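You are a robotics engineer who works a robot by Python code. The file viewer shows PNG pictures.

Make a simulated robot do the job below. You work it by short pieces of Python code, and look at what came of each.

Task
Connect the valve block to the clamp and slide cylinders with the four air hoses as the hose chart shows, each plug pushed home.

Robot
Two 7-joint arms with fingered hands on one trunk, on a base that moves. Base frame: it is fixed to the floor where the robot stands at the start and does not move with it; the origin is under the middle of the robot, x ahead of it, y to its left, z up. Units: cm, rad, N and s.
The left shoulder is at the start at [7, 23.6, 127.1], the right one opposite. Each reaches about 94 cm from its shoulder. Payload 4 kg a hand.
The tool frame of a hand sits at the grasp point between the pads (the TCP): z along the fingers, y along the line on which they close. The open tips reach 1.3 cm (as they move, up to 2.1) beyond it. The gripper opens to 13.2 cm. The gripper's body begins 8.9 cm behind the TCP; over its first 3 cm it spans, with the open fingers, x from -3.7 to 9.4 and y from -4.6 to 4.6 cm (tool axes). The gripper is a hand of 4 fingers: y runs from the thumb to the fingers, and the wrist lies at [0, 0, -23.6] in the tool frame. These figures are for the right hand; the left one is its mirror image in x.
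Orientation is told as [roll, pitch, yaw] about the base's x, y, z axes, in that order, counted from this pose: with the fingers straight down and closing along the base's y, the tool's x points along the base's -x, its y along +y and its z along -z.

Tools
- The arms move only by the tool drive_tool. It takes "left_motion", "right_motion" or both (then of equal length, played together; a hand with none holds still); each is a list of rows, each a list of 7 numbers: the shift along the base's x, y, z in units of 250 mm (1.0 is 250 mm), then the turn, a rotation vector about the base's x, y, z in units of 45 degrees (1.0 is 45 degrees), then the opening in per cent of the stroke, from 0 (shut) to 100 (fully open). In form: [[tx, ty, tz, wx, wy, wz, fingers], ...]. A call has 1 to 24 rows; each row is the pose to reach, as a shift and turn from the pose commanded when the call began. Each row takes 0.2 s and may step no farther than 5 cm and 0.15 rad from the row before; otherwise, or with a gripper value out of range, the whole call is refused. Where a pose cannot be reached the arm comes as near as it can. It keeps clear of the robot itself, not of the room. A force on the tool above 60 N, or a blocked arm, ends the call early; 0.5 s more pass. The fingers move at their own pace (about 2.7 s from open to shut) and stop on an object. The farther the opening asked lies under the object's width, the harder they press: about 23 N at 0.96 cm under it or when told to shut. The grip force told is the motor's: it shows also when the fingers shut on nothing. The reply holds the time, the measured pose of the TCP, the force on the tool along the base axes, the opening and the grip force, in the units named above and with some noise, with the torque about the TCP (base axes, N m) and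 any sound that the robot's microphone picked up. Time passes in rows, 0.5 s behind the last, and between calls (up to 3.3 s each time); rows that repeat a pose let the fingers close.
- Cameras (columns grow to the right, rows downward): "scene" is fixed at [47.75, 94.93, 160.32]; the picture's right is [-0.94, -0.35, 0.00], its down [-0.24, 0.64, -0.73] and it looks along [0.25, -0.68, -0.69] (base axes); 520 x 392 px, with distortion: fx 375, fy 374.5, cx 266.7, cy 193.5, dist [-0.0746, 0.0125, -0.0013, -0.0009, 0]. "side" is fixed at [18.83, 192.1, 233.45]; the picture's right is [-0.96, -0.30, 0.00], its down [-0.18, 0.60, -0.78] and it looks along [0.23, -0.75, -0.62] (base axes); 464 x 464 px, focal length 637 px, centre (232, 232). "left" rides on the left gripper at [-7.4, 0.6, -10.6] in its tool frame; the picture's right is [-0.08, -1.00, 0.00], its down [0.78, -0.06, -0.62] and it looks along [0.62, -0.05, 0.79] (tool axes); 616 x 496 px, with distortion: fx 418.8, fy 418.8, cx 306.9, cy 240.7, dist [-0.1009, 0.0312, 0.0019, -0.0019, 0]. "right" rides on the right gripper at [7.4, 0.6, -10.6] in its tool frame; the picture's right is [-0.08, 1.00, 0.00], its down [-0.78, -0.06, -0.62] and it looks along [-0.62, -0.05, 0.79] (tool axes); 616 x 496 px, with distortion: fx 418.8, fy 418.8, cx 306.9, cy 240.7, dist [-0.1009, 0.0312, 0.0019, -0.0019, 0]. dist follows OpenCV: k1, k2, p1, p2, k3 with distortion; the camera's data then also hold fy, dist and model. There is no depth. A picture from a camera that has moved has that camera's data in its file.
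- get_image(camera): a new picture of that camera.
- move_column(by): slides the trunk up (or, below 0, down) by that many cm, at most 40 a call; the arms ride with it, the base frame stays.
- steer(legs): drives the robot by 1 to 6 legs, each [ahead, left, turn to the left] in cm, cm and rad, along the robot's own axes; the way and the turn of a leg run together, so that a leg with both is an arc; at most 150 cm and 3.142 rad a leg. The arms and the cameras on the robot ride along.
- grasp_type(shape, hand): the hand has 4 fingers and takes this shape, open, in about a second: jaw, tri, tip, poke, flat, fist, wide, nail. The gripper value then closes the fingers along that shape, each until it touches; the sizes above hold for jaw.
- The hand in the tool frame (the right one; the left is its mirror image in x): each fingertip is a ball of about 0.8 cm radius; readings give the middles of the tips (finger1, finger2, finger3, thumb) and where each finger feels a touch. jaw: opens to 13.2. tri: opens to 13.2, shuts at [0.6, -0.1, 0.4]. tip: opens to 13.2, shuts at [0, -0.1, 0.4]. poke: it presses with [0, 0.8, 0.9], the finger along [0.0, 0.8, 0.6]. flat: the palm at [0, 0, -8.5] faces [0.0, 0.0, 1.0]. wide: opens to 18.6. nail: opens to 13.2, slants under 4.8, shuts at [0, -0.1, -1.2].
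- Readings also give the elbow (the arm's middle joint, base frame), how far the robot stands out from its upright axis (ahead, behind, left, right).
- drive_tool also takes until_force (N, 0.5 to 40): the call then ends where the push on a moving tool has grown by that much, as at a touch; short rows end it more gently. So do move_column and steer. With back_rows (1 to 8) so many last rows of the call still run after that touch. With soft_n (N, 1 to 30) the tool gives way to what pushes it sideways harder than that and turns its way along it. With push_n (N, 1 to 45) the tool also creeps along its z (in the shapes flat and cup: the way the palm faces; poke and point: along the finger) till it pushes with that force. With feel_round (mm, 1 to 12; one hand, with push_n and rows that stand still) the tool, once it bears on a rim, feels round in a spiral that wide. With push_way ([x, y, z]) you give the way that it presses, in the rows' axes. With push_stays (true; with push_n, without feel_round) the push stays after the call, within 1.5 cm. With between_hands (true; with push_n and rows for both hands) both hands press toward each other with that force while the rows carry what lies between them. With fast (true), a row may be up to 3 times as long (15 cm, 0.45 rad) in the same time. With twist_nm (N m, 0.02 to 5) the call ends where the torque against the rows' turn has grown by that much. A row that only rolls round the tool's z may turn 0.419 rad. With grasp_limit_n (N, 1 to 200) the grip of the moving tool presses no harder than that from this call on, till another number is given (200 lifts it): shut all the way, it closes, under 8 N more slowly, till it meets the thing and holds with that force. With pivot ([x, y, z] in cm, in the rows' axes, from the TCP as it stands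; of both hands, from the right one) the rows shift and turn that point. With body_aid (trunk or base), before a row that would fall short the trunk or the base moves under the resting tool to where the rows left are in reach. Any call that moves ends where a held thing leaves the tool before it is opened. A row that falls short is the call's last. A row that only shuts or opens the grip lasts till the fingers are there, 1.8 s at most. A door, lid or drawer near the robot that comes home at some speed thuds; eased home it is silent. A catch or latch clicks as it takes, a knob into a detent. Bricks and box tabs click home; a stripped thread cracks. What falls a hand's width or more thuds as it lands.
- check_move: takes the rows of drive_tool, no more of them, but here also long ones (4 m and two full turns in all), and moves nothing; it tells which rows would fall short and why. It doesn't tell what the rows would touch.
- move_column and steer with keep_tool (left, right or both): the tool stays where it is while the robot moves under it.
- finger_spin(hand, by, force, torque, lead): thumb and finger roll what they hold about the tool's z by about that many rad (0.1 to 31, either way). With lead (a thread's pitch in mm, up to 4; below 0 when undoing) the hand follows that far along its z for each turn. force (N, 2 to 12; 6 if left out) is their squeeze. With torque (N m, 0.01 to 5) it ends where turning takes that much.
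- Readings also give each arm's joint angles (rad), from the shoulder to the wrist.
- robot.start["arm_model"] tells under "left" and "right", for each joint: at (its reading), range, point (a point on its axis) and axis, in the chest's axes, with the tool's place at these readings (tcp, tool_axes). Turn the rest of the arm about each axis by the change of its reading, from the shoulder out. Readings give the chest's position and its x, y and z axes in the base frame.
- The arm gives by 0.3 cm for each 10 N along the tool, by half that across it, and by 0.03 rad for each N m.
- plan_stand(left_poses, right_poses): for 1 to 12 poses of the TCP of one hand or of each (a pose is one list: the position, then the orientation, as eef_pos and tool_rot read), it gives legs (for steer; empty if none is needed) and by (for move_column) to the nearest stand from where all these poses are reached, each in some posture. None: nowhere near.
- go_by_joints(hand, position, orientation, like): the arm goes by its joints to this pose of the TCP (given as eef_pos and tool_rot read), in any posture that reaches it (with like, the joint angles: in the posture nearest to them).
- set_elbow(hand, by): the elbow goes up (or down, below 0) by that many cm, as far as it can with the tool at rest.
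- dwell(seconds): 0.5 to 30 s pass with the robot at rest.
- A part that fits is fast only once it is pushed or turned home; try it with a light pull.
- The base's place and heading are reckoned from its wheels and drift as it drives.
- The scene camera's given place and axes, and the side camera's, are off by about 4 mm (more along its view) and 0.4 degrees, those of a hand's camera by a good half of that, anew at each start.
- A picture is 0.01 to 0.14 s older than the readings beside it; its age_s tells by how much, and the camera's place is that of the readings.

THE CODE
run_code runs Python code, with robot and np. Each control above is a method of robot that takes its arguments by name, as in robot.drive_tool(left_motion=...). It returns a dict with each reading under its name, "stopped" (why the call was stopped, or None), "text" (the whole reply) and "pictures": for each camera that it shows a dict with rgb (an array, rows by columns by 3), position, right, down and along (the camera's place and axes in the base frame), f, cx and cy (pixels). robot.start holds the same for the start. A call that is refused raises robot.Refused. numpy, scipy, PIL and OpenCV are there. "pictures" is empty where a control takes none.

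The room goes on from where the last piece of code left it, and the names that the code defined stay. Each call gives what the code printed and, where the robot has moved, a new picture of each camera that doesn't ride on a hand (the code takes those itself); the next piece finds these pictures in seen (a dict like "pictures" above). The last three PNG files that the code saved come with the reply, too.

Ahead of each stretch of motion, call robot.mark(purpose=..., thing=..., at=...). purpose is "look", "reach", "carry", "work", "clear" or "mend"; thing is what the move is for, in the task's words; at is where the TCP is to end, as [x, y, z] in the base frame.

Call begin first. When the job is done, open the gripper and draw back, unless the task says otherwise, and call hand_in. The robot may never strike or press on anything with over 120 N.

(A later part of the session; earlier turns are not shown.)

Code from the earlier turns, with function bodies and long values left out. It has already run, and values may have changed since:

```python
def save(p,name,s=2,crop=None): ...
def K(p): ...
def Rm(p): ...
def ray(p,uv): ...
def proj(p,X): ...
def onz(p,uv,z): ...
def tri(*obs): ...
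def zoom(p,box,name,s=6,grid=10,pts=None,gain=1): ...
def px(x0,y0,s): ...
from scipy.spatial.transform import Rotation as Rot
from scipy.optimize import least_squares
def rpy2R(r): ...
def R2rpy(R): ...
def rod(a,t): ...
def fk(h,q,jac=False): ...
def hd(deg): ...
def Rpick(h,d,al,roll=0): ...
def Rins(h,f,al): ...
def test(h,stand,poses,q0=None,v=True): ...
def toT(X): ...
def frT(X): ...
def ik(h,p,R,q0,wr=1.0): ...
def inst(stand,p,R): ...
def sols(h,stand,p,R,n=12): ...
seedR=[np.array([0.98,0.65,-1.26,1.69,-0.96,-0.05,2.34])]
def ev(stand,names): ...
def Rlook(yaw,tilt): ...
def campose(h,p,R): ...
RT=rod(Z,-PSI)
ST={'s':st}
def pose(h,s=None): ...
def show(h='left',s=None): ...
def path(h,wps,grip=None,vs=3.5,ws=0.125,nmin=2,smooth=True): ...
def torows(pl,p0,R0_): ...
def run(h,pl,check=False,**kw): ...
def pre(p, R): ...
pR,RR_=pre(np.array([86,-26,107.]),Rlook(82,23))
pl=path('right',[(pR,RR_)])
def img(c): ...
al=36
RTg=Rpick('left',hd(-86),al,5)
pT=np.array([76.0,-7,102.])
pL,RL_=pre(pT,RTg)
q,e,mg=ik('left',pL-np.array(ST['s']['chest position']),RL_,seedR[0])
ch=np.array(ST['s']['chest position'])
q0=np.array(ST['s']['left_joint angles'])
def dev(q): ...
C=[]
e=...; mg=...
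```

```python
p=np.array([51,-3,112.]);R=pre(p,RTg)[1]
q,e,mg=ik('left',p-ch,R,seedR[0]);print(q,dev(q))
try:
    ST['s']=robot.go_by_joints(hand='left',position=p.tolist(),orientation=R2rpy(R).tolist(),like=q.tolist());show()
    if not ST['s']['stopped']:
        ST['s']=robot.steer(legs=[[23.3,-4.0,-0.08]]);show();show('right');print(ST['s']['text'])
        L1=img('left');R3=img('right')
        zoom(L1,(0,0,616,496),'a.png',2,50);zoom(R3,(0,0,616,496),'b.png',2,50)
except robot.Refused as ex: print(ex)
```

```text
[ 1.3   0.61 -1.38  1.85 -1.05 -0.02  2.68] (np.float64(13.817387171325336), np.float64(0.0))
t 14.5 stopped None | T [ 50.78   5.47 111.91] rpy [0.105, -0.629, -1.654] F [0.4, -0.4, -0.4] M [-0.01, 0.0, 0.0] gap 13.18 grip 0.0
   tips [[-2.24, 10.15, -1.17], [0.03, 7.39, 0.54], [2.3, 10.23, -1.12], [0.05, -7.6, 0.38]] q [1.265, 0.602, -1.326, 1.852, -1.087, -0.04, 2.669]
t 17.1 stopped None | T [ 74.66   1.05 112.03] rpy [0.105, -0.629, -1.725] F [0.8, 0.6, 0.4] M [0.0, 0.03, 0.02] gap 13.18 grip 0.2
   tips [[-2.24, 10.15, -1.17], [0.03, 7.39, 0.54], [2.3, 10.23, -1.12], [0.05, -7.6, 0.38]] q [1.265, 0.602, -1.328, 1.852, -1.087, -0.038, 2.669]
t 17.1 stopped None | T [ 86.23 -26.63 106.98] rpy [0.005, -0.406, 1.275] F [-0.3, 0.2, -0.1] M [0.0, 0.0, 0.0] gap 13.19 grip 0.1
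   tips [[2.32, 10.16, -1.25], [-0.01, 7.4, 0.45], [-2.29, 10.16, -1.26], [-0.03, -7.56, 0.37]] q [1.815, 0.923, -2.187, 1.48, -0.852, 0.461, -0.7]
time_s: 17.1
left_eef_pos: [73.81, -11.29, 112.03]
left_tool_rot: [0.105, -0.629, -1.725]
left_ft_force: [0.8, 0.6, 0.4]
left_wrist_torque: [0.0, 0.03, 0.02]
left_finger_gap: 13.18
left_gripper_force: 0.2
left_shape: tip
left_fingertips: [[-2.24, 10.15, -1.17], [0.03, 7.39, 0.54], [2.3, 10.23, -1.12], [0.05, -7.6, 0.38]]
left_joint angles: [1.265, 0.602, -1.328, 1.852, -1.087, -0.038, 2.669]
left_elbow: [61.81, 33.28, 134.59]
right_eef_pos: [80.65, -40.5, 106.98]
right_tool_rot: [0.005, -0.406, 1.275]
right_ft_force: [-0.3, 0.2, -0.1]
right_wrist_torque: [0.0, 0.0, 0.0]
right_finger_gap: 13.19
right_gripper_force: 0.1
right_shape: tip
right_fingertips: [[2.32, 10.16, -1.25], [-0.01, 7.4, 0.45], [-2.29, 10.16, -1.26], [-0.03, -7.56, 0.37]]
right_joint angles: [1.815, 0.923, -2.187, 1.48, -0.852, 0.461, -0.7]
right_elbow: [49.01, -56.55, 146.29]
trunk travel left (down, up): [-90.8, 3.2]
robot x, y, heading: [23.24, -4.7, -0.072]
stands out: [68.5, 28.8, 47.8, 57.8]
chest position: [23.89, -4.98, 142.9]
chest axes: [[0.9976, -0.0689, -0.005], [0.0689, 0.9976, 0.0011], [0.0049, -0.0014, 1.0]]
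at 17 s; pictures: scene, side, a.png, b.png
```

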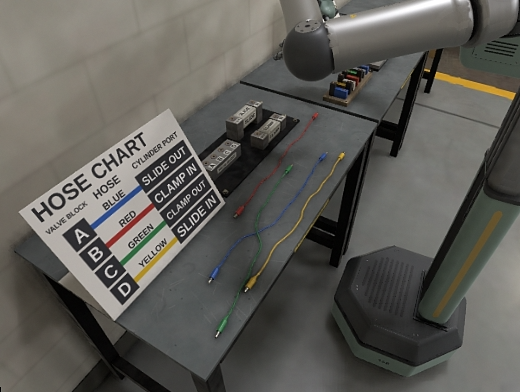

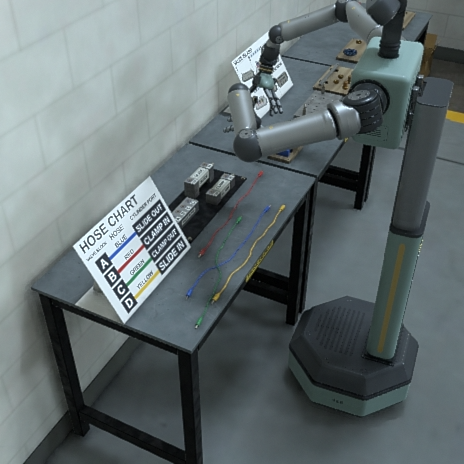

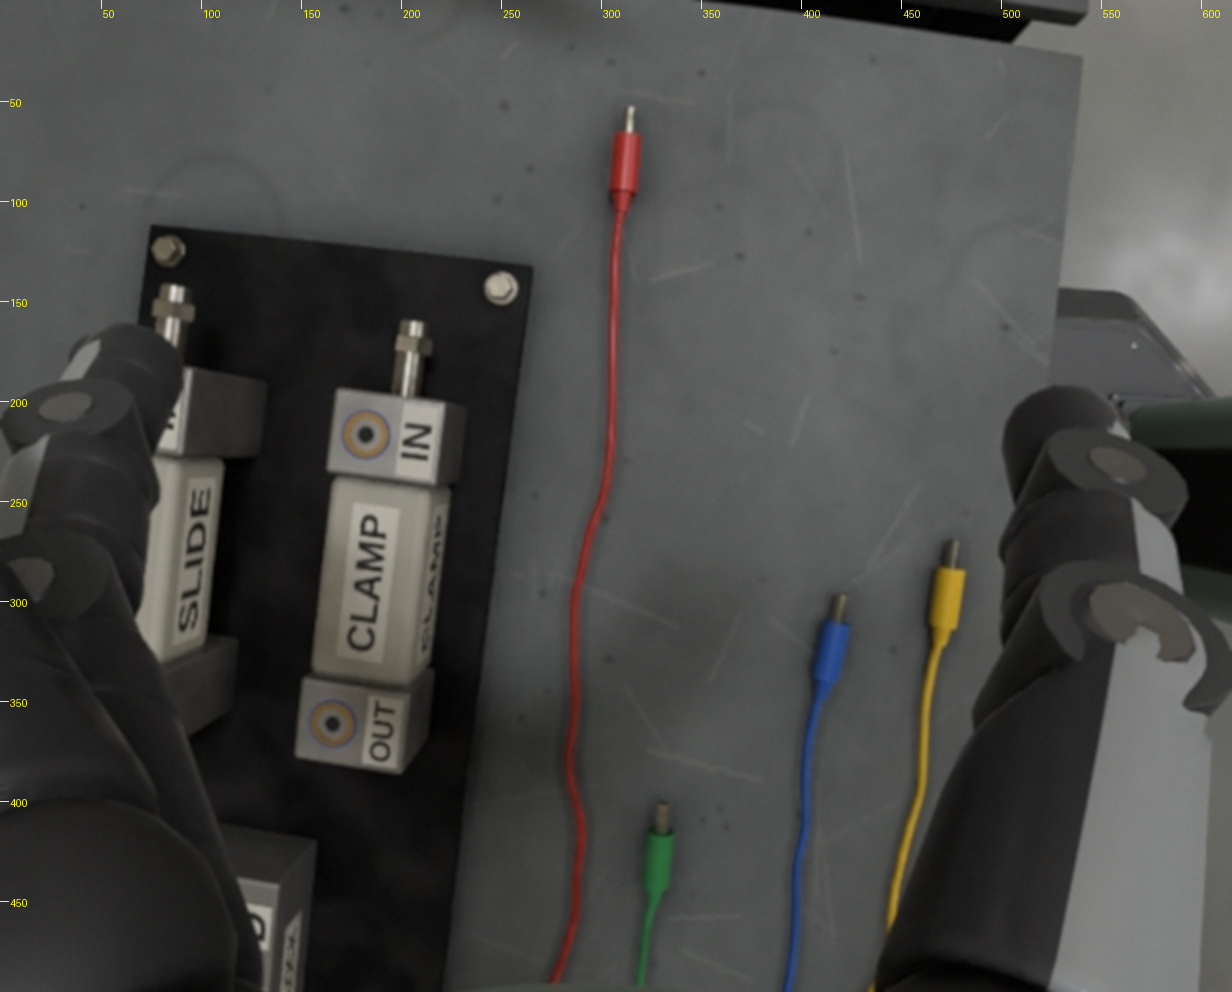

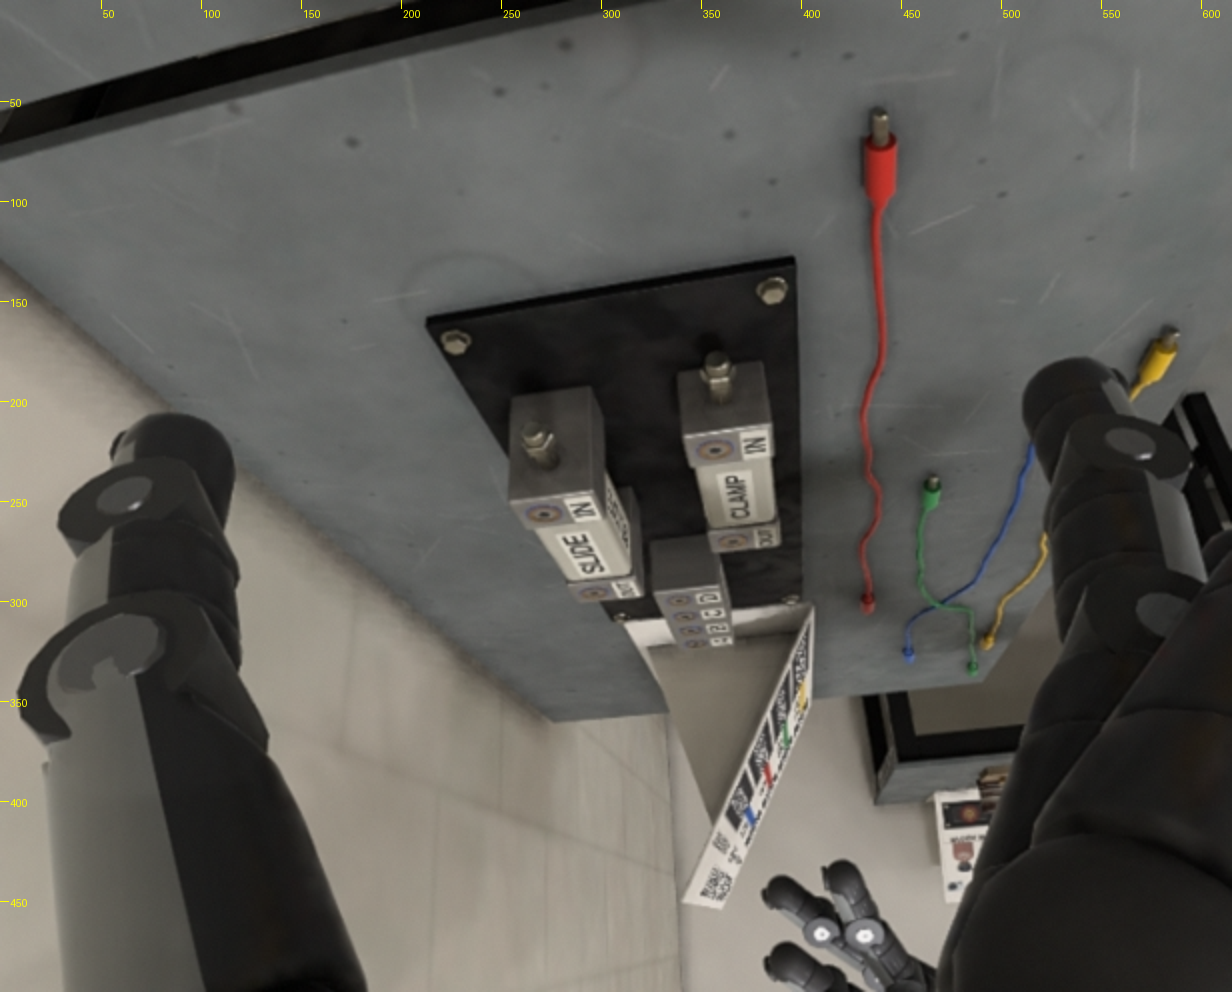

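```python
zoom(L1,(140,40,340,240),'a.png',6)
zoom(R3,(250,40,460,340),'b.png',4)
zoom(R3,(255,205,400,335),'c.png',8)
```

```text
at 17 s; pictures: a.png, b.png, c.png
```

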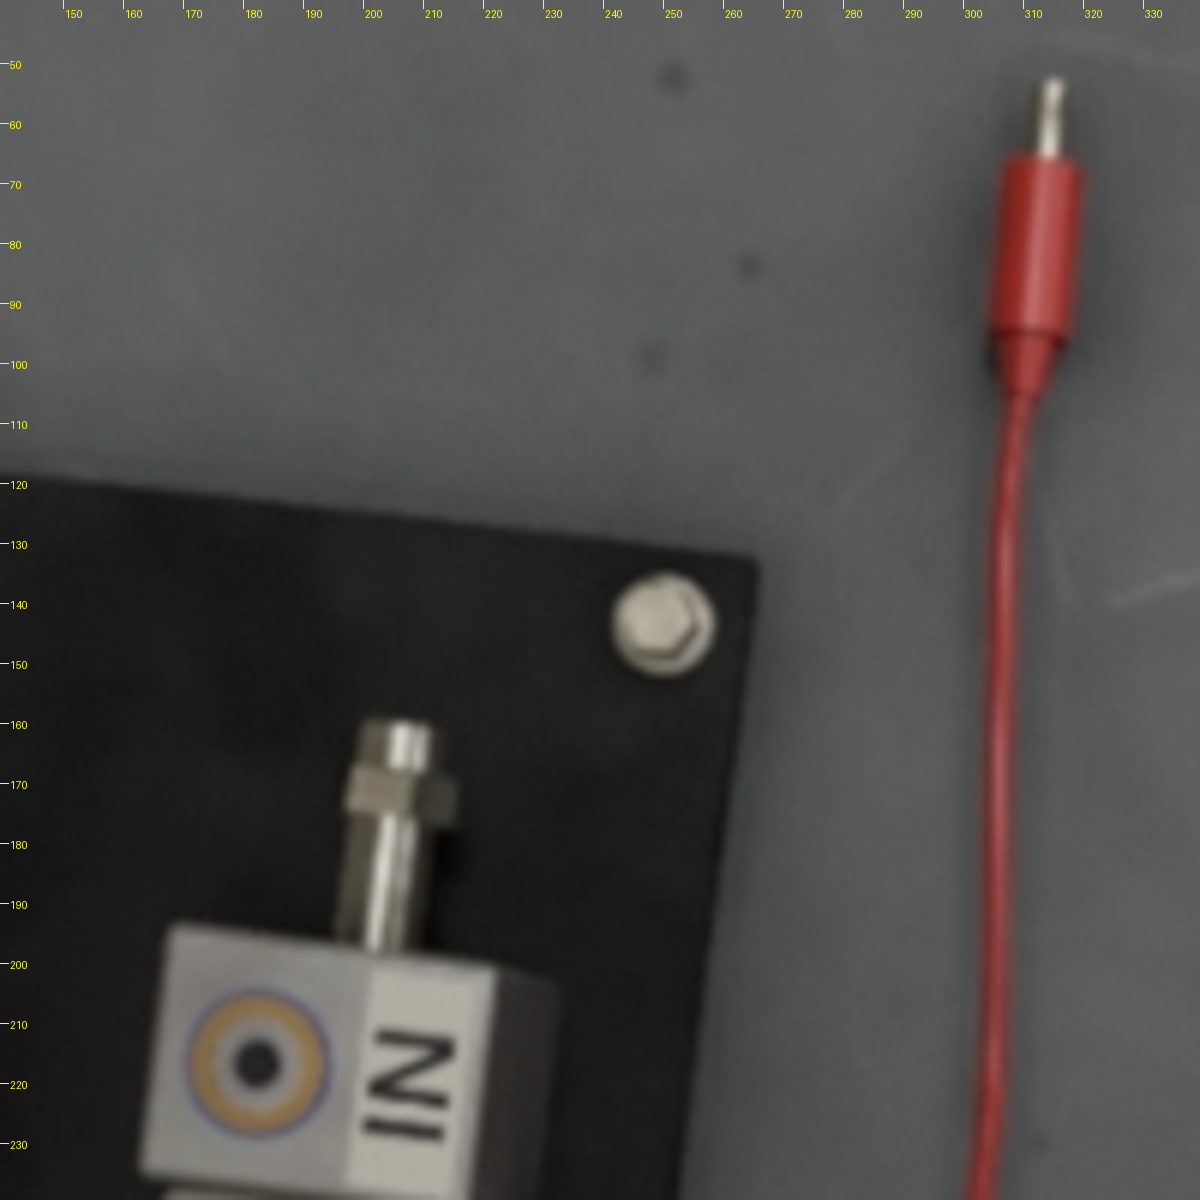

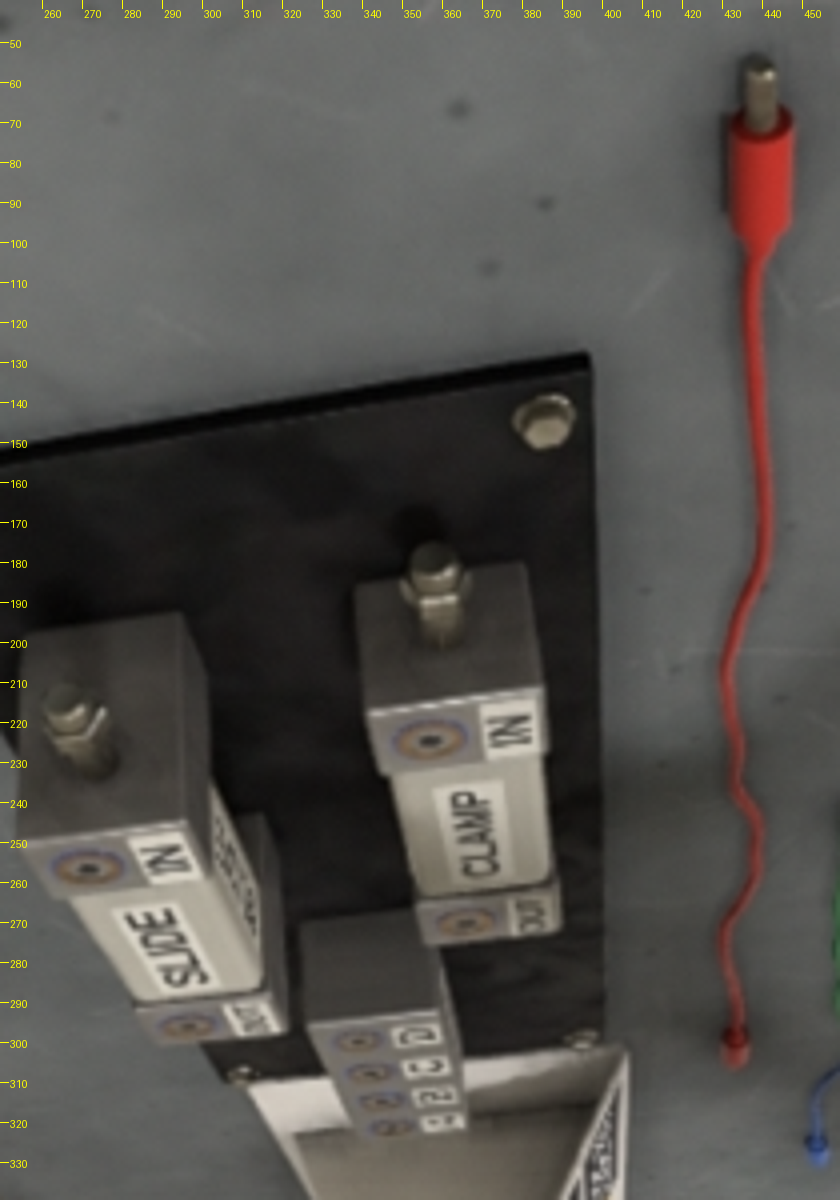

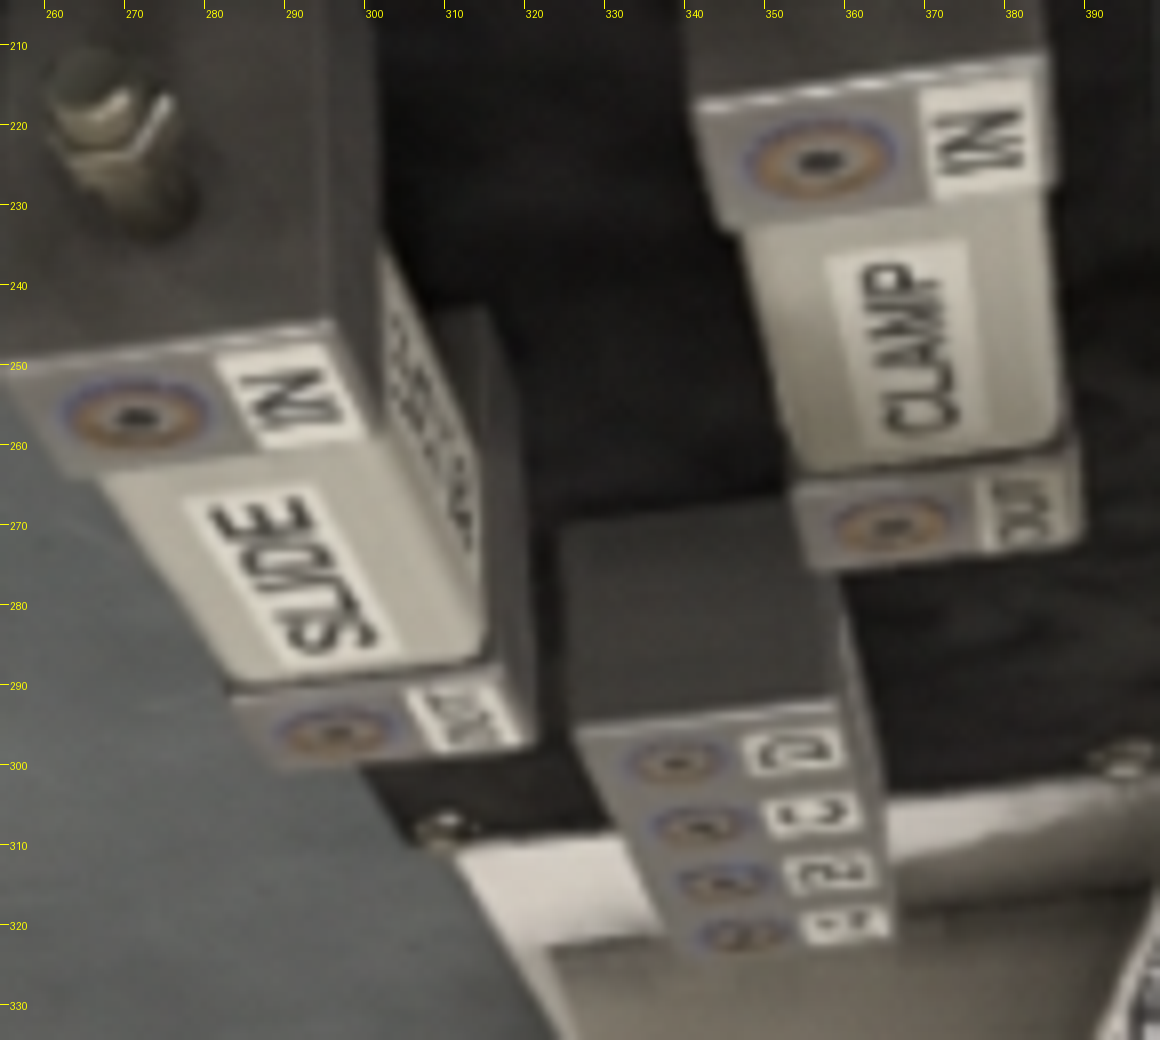

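```python
l=px(140,40,6);r=px(250,40,4);r8=px(255,205,8);h2=px(0,0,2)
OBS=[]  # (name, picture, hand, uv)
def ob(n,p,h,uv): OBS.append((n,p,h,np.array(uv,float)))
for n,u,v in [('s1',l(674,77),r(459,109)),('s2',l(749,266),r(545,203)),('s3',l(651,357),r(489,268)),('CI',l(257.5,1064),r8(821,160)),('CO',h2(332.5,724),r8(893,527)),('Rf',l(1044,163),r(761,122))]:
    X,e=tri((L1,u),(R3,v));print(n,toT(X),e);ob(n,L1,'left',u);ob(n,R3,'right',v)
for n,v in [('SI',(138,417)),('SO',(336,733)),('D',(676,763)),('C',(700,828)),('B',(722,884)),('A',(743,937))]:
    ob(n,R3,'right',r8(*v));print(n,toT(onz(R3,r8(*v),93.1 if n[0]=='S' else 90.5)))
for z in (85.5,85.7):
    Q=[toT(onz(L1,l(*q),z)) for q in [(1052,78),(1044,163),(1028,342),(1022,398),(1000,250),(1078,257)]];print(np.array(Q))
```

```text
s1 [ 83.08 -14.43  85.47] [array([-0.6,  0. ]), array([ 0.6, -0.3])]
s2 [ 81.46 -11.53  85.44] [array([-0.6,  0. ]), array([ 0.5, -0.3])]
s3 [82.8  -9.9  85.44] [array([-0.5,  0. ]), array([ 0.4, -0.2])]
CI [85.79  1.96 90.52] [array([-0.2, -0. ]), array([ 0.1, -0.1])]
CO [85.74 14.37 90.49] [array([-0., -0.]), array([-0. , -0.1])]
Rf [ 77.04 -13.45  86.17] [array([-1.1,  0.2]), array([ 1.2, -0.5])]
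SI [95.42  2.05 93.1 ]
SO [95.39 14.33 93.1 ]
D [90.73 24.35 90.5 ]
C [90.74 28.26 90.5 ]
B [90.72 31.98 90.5 ]
A [90.7  35.84 90.5 ]
[[ 77.05 -15.11  85.5 ]
 [ 76.99 -13.73  85.5 ]
 [ 76.86 -10.85  85.5 ]
 [ 76.83  -9.95  85.5 ]
 [ 77.49 -12.25  85.5 ]
 [ 76.26 -12.3   85.5 ]]
[[ 77.04 -15.03  85.7 ]
 [ 76.98 -13.65  85.7 ]
 [ 76.84 -10.79  85.7 ]
 [ 76.81  -9.9   85.7 ]
 [ 77.47 -12.19  85.7 ]
 [ 76.25 -12.23  85.7 ]]
at 17 s; pictures: none, as the robot has not moved
```

```python
PIN=np.array([0,-0.1,0.47])
def tp(pT,RTab,off=PIN):
    R=RT@RTab;return frT(pT)-R@off,R
g=np.array([76.93,-11.5,86.25]);Rg=Rpick('left',hd(-87.3),al,2.5)
robot.mark(purpose='reach',thing='red hose, right plug',at=tp(g,Rg)[0].tolist())
pl=path('left',[tp(g+[0,0,4],Rg)],grip=22,vs=2.5);print(len(pl))
run('left',pl);show()
L2=img('left');R4=img('right')
zoom(L2,(0,0,616,496),'a.png',2,50,gain=1.3);zoom(R4,(300,0,616,300),'b.png',4,20,gain=1.3)
```

```text
11
t 19.8 stopped None | T [ 76.99 -11.09  90.46] rpy [0.058, -0.624, -1.719] F [-0.3, 0.7, 0.1] M [0.01, -0.01, 0.04] gap 2.98 grip 0.1
   tips [[-2.35, 9.99, -0.98], [0.05, 1.99, 0.44], [2.36, 9.97, -1.0], [0.0, -2.53, 0.36]] q [1.025, 0.154, -1.559, 1.173, -0.764, -0.063, 2.316]
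   > left joints allow a turn about the tool's z of: [6.109, -1.571]
at 20 s; pictures: scene, side, a.png, b.png
```

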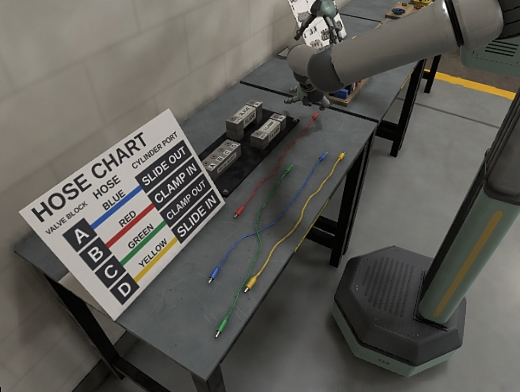

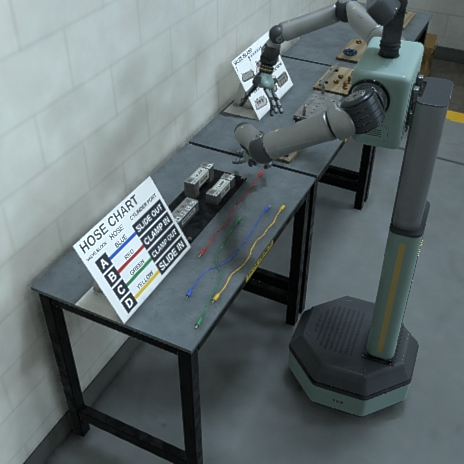

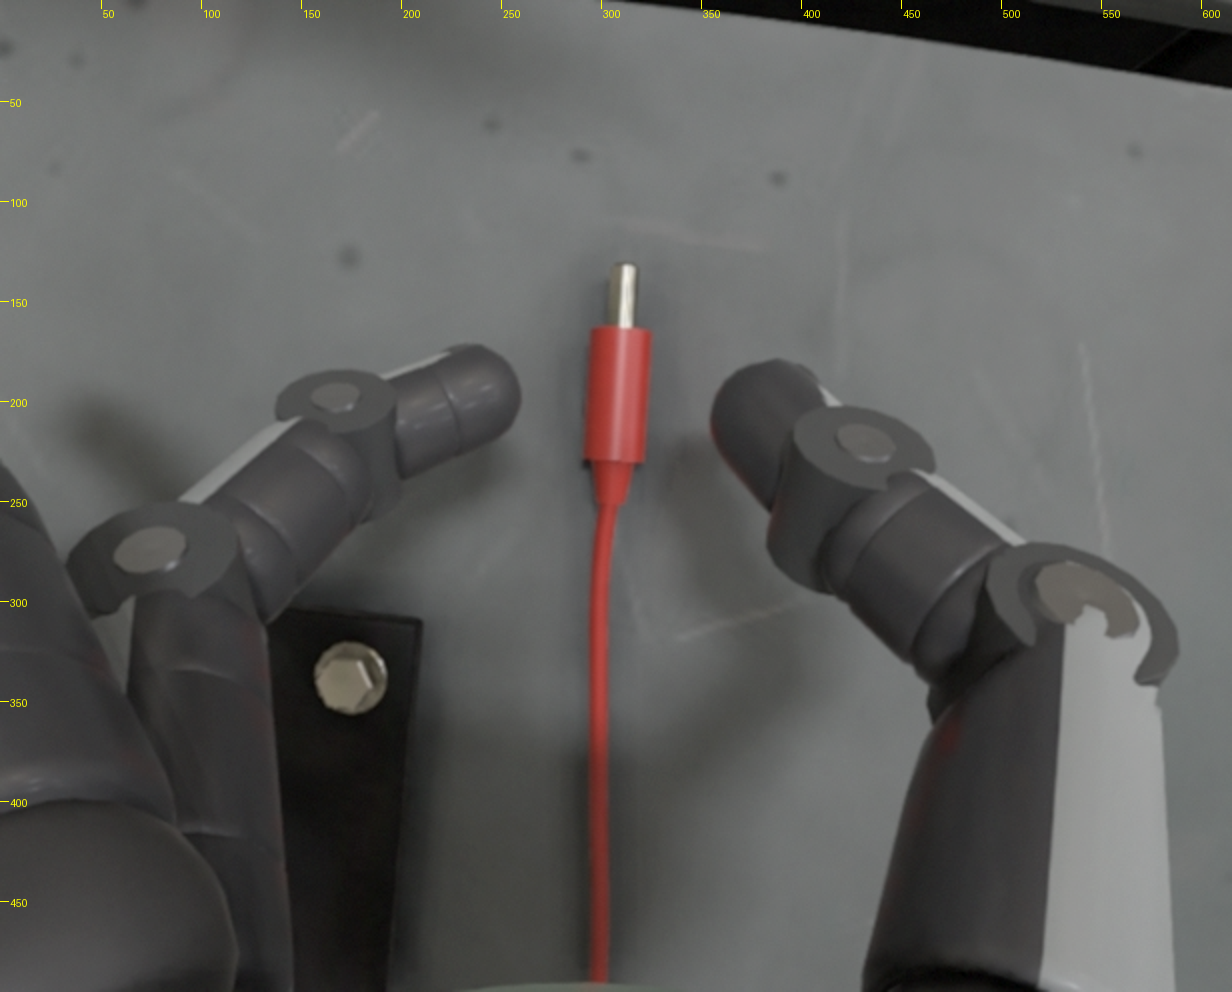

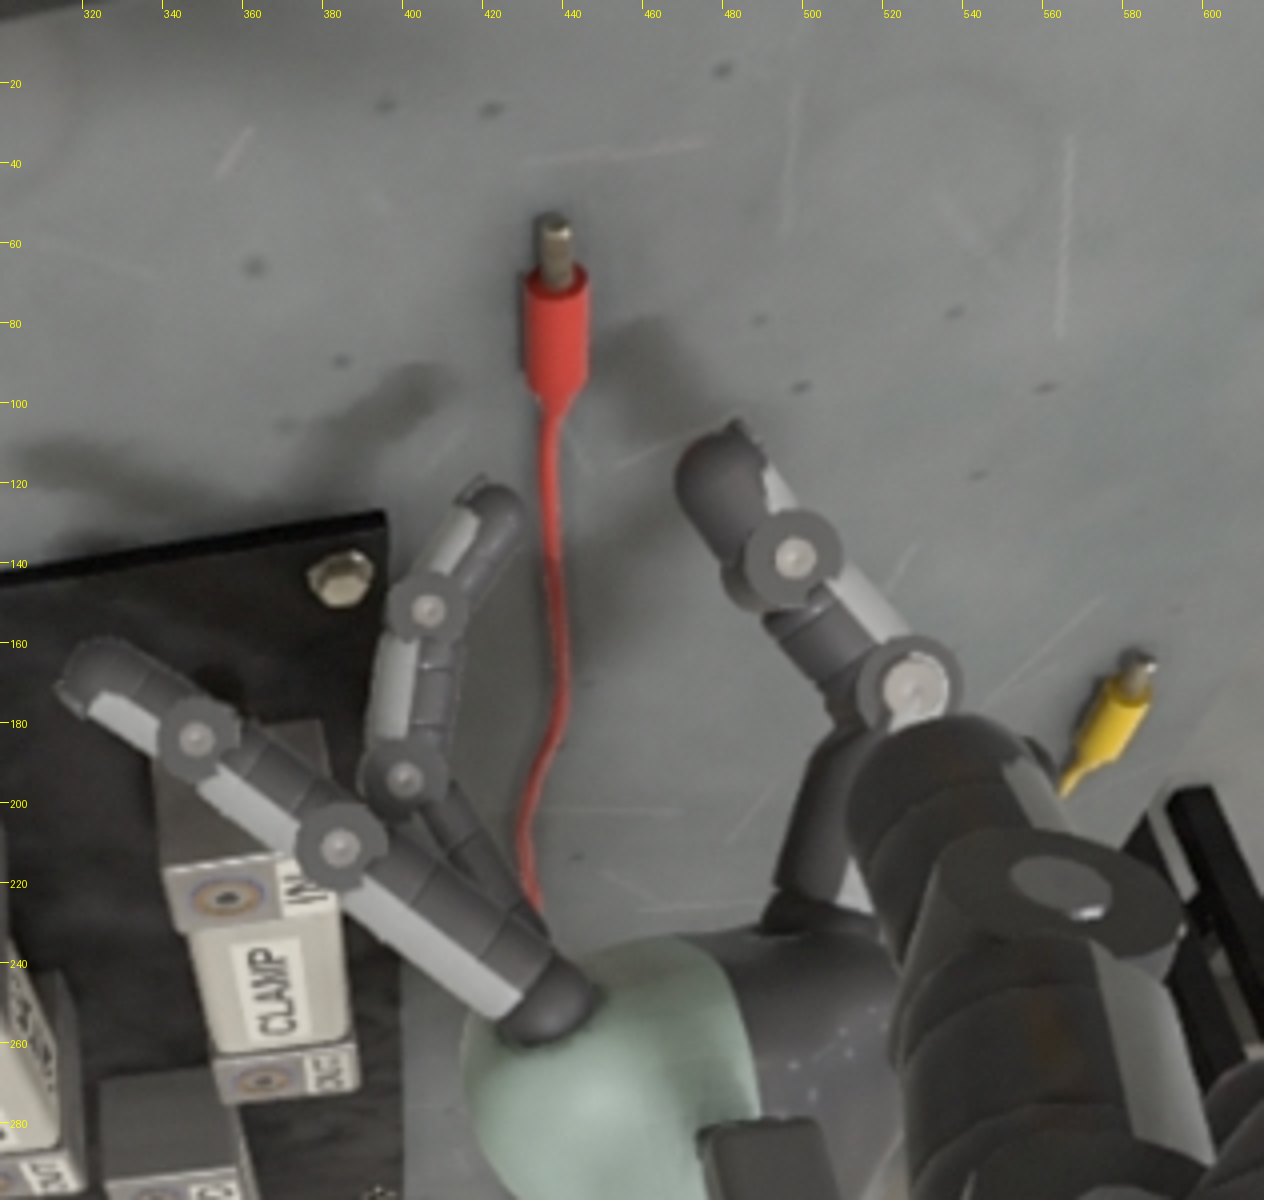

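```python
p,R=pose('left');tips=np.array(ST['s']['left_fingertips'])
print(proj(L2,p+tips[[1,3]]@R.T),proj(R4,p+tips[[1,3]]@R.T))
zoom(L2,(200,110,420,270),'a.png',6,10,pts=proj(L2,p+tips[[1,3]]@R.T),gain=1.3)
zoom(R4,(390,90,510,170),'b.png',8,10,pts=proj(R4,p+tips[[1,3]]@R.T),gain=1.3)
print(toT(tri((L1,l(674,77)),(L2,h2(349,258)))[0]),tri((L1,l(674,77)),(L2,h2(349,258)))[1],toT(onz(L2,h2(349,258),85.45)))
print({k:v for k,v in R4.items() if k!='rgb'},{k:v for k,v in R3.items() if k!='rgb'})
```

```text
[[243.69 205.99]
 [384.29 215.35]] [[423.54 125.41]
 [480.22 114.07]]
[ 82.92 -14.22  86.06] [array([-0.2, -0.2]), array([0.5, 0.4])] [ 83.15 -14.35  85.45]
{'position': array([ 76.81, -50.72, 113.94]), 'right': array([-0.93,  0.36,  0.03]), 'down': array([0.2 , 0.44, 0.88]), 'along': array([ 0.3 ,  0.82, -0.48]), 'f': 418.8, 'cx': 306.9, 'cy': 240.7, 'fy': 418.8, 'dist': array([-0.1 ,  0.03,  0.  , -0.  ,  0.  ]), 'model': 'radial', 'age_s': 0.04} {'position': array([ 76.98, -50.89, 113.77]), 'right': array([-0.93,  0.36,  0.04]), 'down': array([0.2 , 0.44, 0.88]), 'along': array([ 0.3 ,  0.82, -0.48]), 'f': 418.8, 'cx': 306.9, 'cy': 240.7, 'fy': 418.8, 'dist': array([-0.1 ,  0.03,  0.  , -0.  ,  0.  ]), 'model': 'radial', 'age_s': 0.037}
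at 20 s; pictures: a.png, b.png
```

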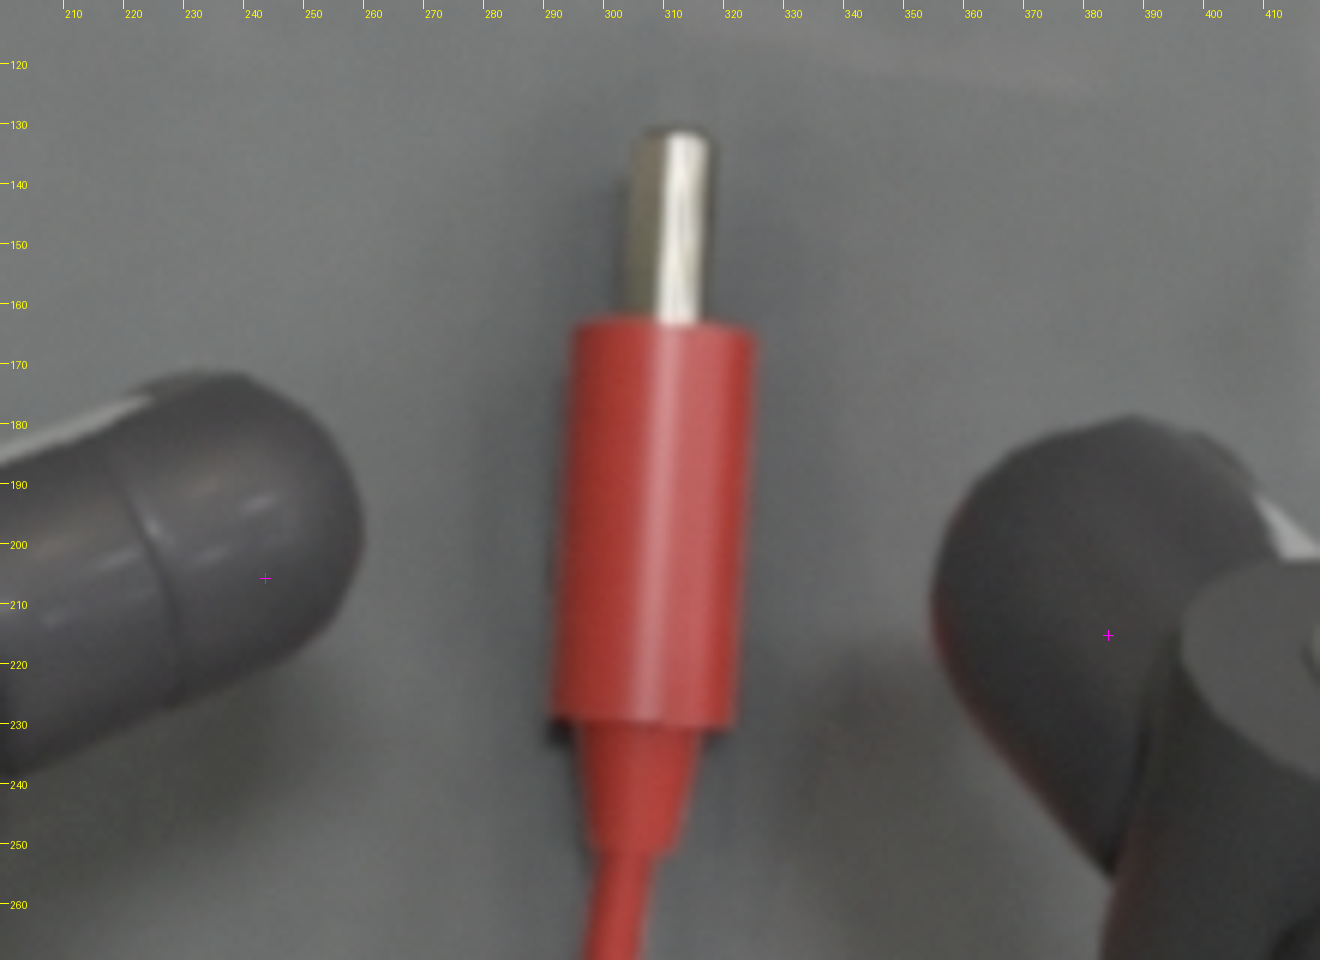

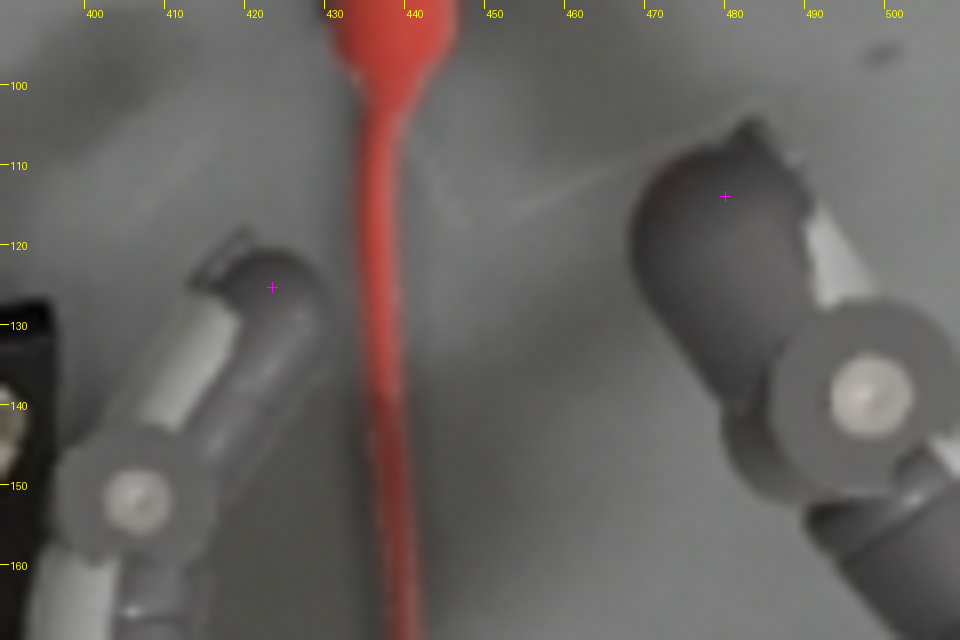

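```python
KN=[]  # known points: (picture, hand, X, uv, sigma)
p,R=pose('left');tips=np.array([[0,2.01,0.45],[0,-2.53,0.37]])
KN+=[(L2,'left',p+R@tips[0],(236.5,196.5),2.0),(L2,'left',p+R@tips[1],(383.5,208.5),2.0),(R4,'right',p+R@tips[1],(479,118.5),1.5),(R4,'right',p+R@tips[0],(422,128.5),1.5)]
ob('s1',L2,'left',h2(349,258))
for n,u1,u2,v in [('s4',h2(611,63),h2(581,156),h2(795,54)),('s5',h2(702,72),h2(778,179),h2(847,56)),('s6',h2(571,47),h2(491,125),None),('s7',h2(873,60),h2(1135,151),h2(964,36))]:
    ob(n,L1,'left',u1);ob(n,L2,'left',u2)
    if v is not None and n=='s7': ob(n,R3,'right',v)
ob('Rf',L2,'left',px(200,110,6)(664,326))
CAL={'left':np.zeros(6),'right':np.zeros(6)}
def cor(p,h,c=None):
    c=CAL[h] if c is None else c
    M=Rm(p);q=dict(p);q['position']=np.array(p['position'])+M.T@c[:3]
    M2=Rot.from_rotvec(c[3:]).as_matrix().T@M;q['right'],q['down'],q['along']=M2;return q
PTS={}
def BA(v=True):
    names=sorted({o[0] for o in OBS if sum(x[0]==o[0] for x in OBS)>1})
    pics=[];[pics.append(o[1]) for o in OBS if not any(o[1] is x for x in pics)];[pics.append(o[0]) for o in KN if not any(o[0] is x for x in pics)]
    idx=lambda p:[i for i,x in enumerate(pics) if x is p][0]
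    X0=[tri(*[(cor(o[1],o[2]),o[3]) for o in OBS if o[0]==n])[0] for n in names]
    x0=np.r_[CAL['left'],CAL['right'],np.zeros(6*len(pics)),np.ravel(X0)];sg=np.r_[[.22]*3,[.004]*3];sp=np.r_[[.025]*3,[.001]*3]
    use=[(names.index(o[0]),idx(o[1]),o[2],o[3]) for o in OBS if o[0] in names];usek=[(idx(o[0]),)+o[1:] for o in KN]
    hand={u[1]:u[2] for u in use};hand.update({u[0]:u[1] for u in usek})
    def f(x):
        c={'left':x[:6],'right':x[6:12]};dp=x[12:12+6*len(pics)].reshape(-1,6);X=x[12+6*len(pics):].reshape(-1,3)
        cp={i:cor(pics[i],h,c[h]+dp[i]) for i,h in hand.items()}
        r=[(proj(cp[i],X[k])-uv)/0.6 for k,i,h,uv in use]+[(proj(cp[i],Xk)-uv)/s for i,h,Xk,uv,s in usek]
        return np.r_[np.ravel(r),x[:6]/sg,x[6:12]/sg,(dp/sp).ravel()]
    s=least_squares(f,x0,loss='soft_l1',f_scale=2,x_scale='jac');x=s.x
    CAL['left'],CAL['right']=x[:6].copy(),x[6:12].copy()
    for n,X in zip(names,x[12+6*len(pics):].reshape(-1,3)): PTS[n]=X
    if v:
        print({h:(c[:3].round(2),np.degrees(c[3:]).round(2)) for h,c in CAL.items()},'rms',np.sqrt(np.mean(s.fun[:2*len(use)]**2))*.6,'max',np.abs(s.fun[:2*len(use)]).max()*.6,'known',s.fun[2*len(use):2*len(use)+2*len(usek)].round(1))
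        for n in names: print('  ',n,toT(PTS[n]))
BA()
c2=cor(L2,'left');k=px(200,110,6)
for z in (86.0,86.2): print(np.array([toT(onz(c2,k(*q),z)) for q in [(672,130),(664,326),(642,724),(562,520),(745,530),(625,230),(710,235)]]))
```

```text
{'left': (array([0.16, 0.12, 0.88]), array([-0.11, -0.32,  0.08])), 'right': (array([-0.19,  0.13, -0.8 ]), array([ 0.19,  0.19, -0.14]))} rms 14.011201745906595 max 94.30097723943186 known [-0.7  0.2  1.4 -0.2 -1.2 -0.7 -0.1 -0.1]
   CI [85.64  2.15 90.34]
   CO [85.53 14.26 90.54]
   Rf [ 76.96 -13.17  85.41]
   s1 [ 83.03 -14.16  84.66]
   s2 [ 81.37 -11.26  84.76]
   s3 [82.73 -9.62 84.82]
   s4 [ 78.31 -16.98  84.34]
   s5 [ 73.99 -16.89  84.63]
   s6 [ 80.23 -17.23  84.97]
   s7 [ 67.48 -17.56  87.01]
[[ 77.08 -14.37  86.  ]
 [ 76.99 -13.08  86.  ]
 [ 76.84 -10.45  86.  ]
 [ 77.51 -11.73  86.  ]
 [ 76.31 -11.8   86.  ]
 [ 77.32 -13.68  86.  ]
 [ 76.76 -13.71  86.  ]]
[[ 77.08 -14.33  86.2 ]
 [ 76.99 -13.05  86.2 ]
 [ 76.84 -10.45  86.2 ]
 [ 77.51 -11.71  86.2 ]
 [ 76.31 -11.78  86.2 ]
 [ 77.31 -13.64  86.2 ]
 [ 76.76 -13.67  86.2 ]]
at 20 s; pictures: none, as the robot has not moved
```

```python
for n in ['s4','s5','s6','s7']:
    o=[x for x in OBS if x[0]==n];print(n,[toT(onz(x[1],x[3],85.45)) for x in o])
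OBS=[o for o in OBS if not(o[0]=='s7' and o[2]=='right')]
r4=px(300,0,4)
ob('s4',R4,'right',r4(490,110));ob('s6',R4,'right',r4(385,106));ob('s5',R4,'right',r4(723,70))
for n in ['s4','s5','s6']:
    o=[x for x in OBS if x[0]==n];print(n,[toT(onz(x[1],x[3],85.45)) for x in o])
CAL={'left':np.zeros(6),'right':np.zeros(6)};BA()
c2=cor(L2,'left')
for z in (86.0,86.2): print(np.array([toT(onz(c2,k(*q),z)) for q in [(672,130),(664,326),(642,724),(562,520),(745,530),(625,230),(710,235)]]))
```

```text
s4 [array([ 78.27, -17.11,  85.45]), array([ 78.39, -17.09,  85.45])]
s5 [array([ 73.92, -17.21,  85.45]), array([ 74.09, -17.11,  85.45])]
s6 [array([ 80.27, -17.67,  85.45]), array([ 80.41, -17.56,  85.45])]
s7 [array([ 65.92, -18.94,  85.45]), array([ 66.09, -18.92,  85.45]), array([ 74.11, -17.13,  85.45])]
s4 [array([ 78.27, -17.11,  85.45]), array([ 78.39, -17.09,  85.45]), array([ 78.42, -16.86,  85.45])]
s5 [array([ 73.92, -17.21,  85.45]), array([ 74.09, -17.11,  85.45]), array([ 74.08, -16.89,  85.45])]
s6 [array([ 80.27, -17.67,  85.45]), array([ 80.41, -17.56,  85.45]), array([ 80.39, -17.33,  85.45])]
{'left': (array([0.15, 0.16, 0.37]), array([-0.13, -0.15, -0.14])), 'right': (array([ 0.04, -0.16, -0.04]), array([ 0.06,  0.03, -0.09]))} rms 0.19847354154989552 max 0.5908160224668535 known [ 0.4  0.4 -0.5  0.1  0.2 -0.9  0.4 -0.1]
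   CI [85.73  2.24 90.16]
   CO [85.65 14.67 90.16]
   Rf [ 76.96 -13.19  85.64]
   s1 [ 83.07 -14.18  84.92]
   s2 [ 81.41 -11.3   84.93]
   s3 [82.76 -9.65 84.95]
   s4 [ 78.27 -16.87  85.08]
   s5 [ 73.95 -16.92  85.08]
   s6 [ 80.28 -17.35  85.1 ]
   s7 [ 65.91 -18.77  84.94]
[[ 77.07 -14.46  86.  ]
 [ 76.97 -13.13  86.  ]
 [ 76.8  -10.42  86.  ]
 [ 77.5  -11.73  86.  ]
 [ 76.26 -11.81  86.  ]
 [ 77.31 -13.75  86.  ]
 [ 76.73 -13.78  86.  ]]
[[ 77.06 -14.42  86.2 ]
 [ 76.96 -13.1   86.2 ]
 [ 76.8  -10.42  86.2 ]
 [ 77.49 -11.72  86.2 ]
 [ 76.26 -11.8   86.2 ]
 [ 77.3  -13.71  86.2 ]
 [ 76.73 -13.75  86.2 ]]
at 20 s; pictures: none, as the robot has not moved
```

```python
g=np.array([76.85,-11.2,85.9]);Rg=Rpick('left',hd(-86.5),al,2.5)
pg,Rgb=tp(g,Rg)
p0,R0_=pose('left')
pl=[(p0+(pg+[0,0,0.4]-p0)*t,Rgb,17) for t in (0.25,0.55,0.8,0.95,1)]+[(pg+[0,0,0.4-0.08*i],Rgb,17) for i in range(1,11)]
run('left',pl,until_force=2.5);show()
p,R=pose('left');print(toT(p+np.array(ST['s']['left_fingertips'])@R.T))
L3=img('left');R5=img('right')
zoom(L3,(160,80,460,300),'a.png',4,20,gain=1.3);zoom(R5,(300,20,520,160),'b.png',6,20,gain=1.3)
```

```text
t 22.9 stopped stopped in row 10 (left hand): the force on the tool changed by as much as was asked; the commanded pose now lies on the row's line, as far along as the tool got | T [ 76.86 -11.18  86.49] rpy [0.044, -0.628, -1.711] F [-0.3, -0.3, 2.2] M [0.01, 0.04, -0.01] gap 2.2 grip 0.1
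   tips [[-2.23, 10.23, -1.22], [0.02, 1.86, 0.47], [2.29, 10.19, -1.24], [-0.01, -2.14, 0.37]] q [0.972, 0.105, -1.58, 1.035, -0.719, -0.012, 2.238]
   > left_touch: [-, -, -, [0.59, -2.47, 1.5]]
   > left joints allow a turn about the tool's z of: [5.934, -1.745]
   > stopped in row 10 (left hand): the force on the tool changed by as much as was asked; the commanded pose now lies on the row's line, as far along as the tool got
[[ 87.04 -11.74  89.15]
 [ 78.74 -11.34  86.16]
 [ 86.91  -8.08  86.51]
 [ 74.75 -11.51  86.12]]
at 23 s; pictures: scene, side, a.png, b.png
```

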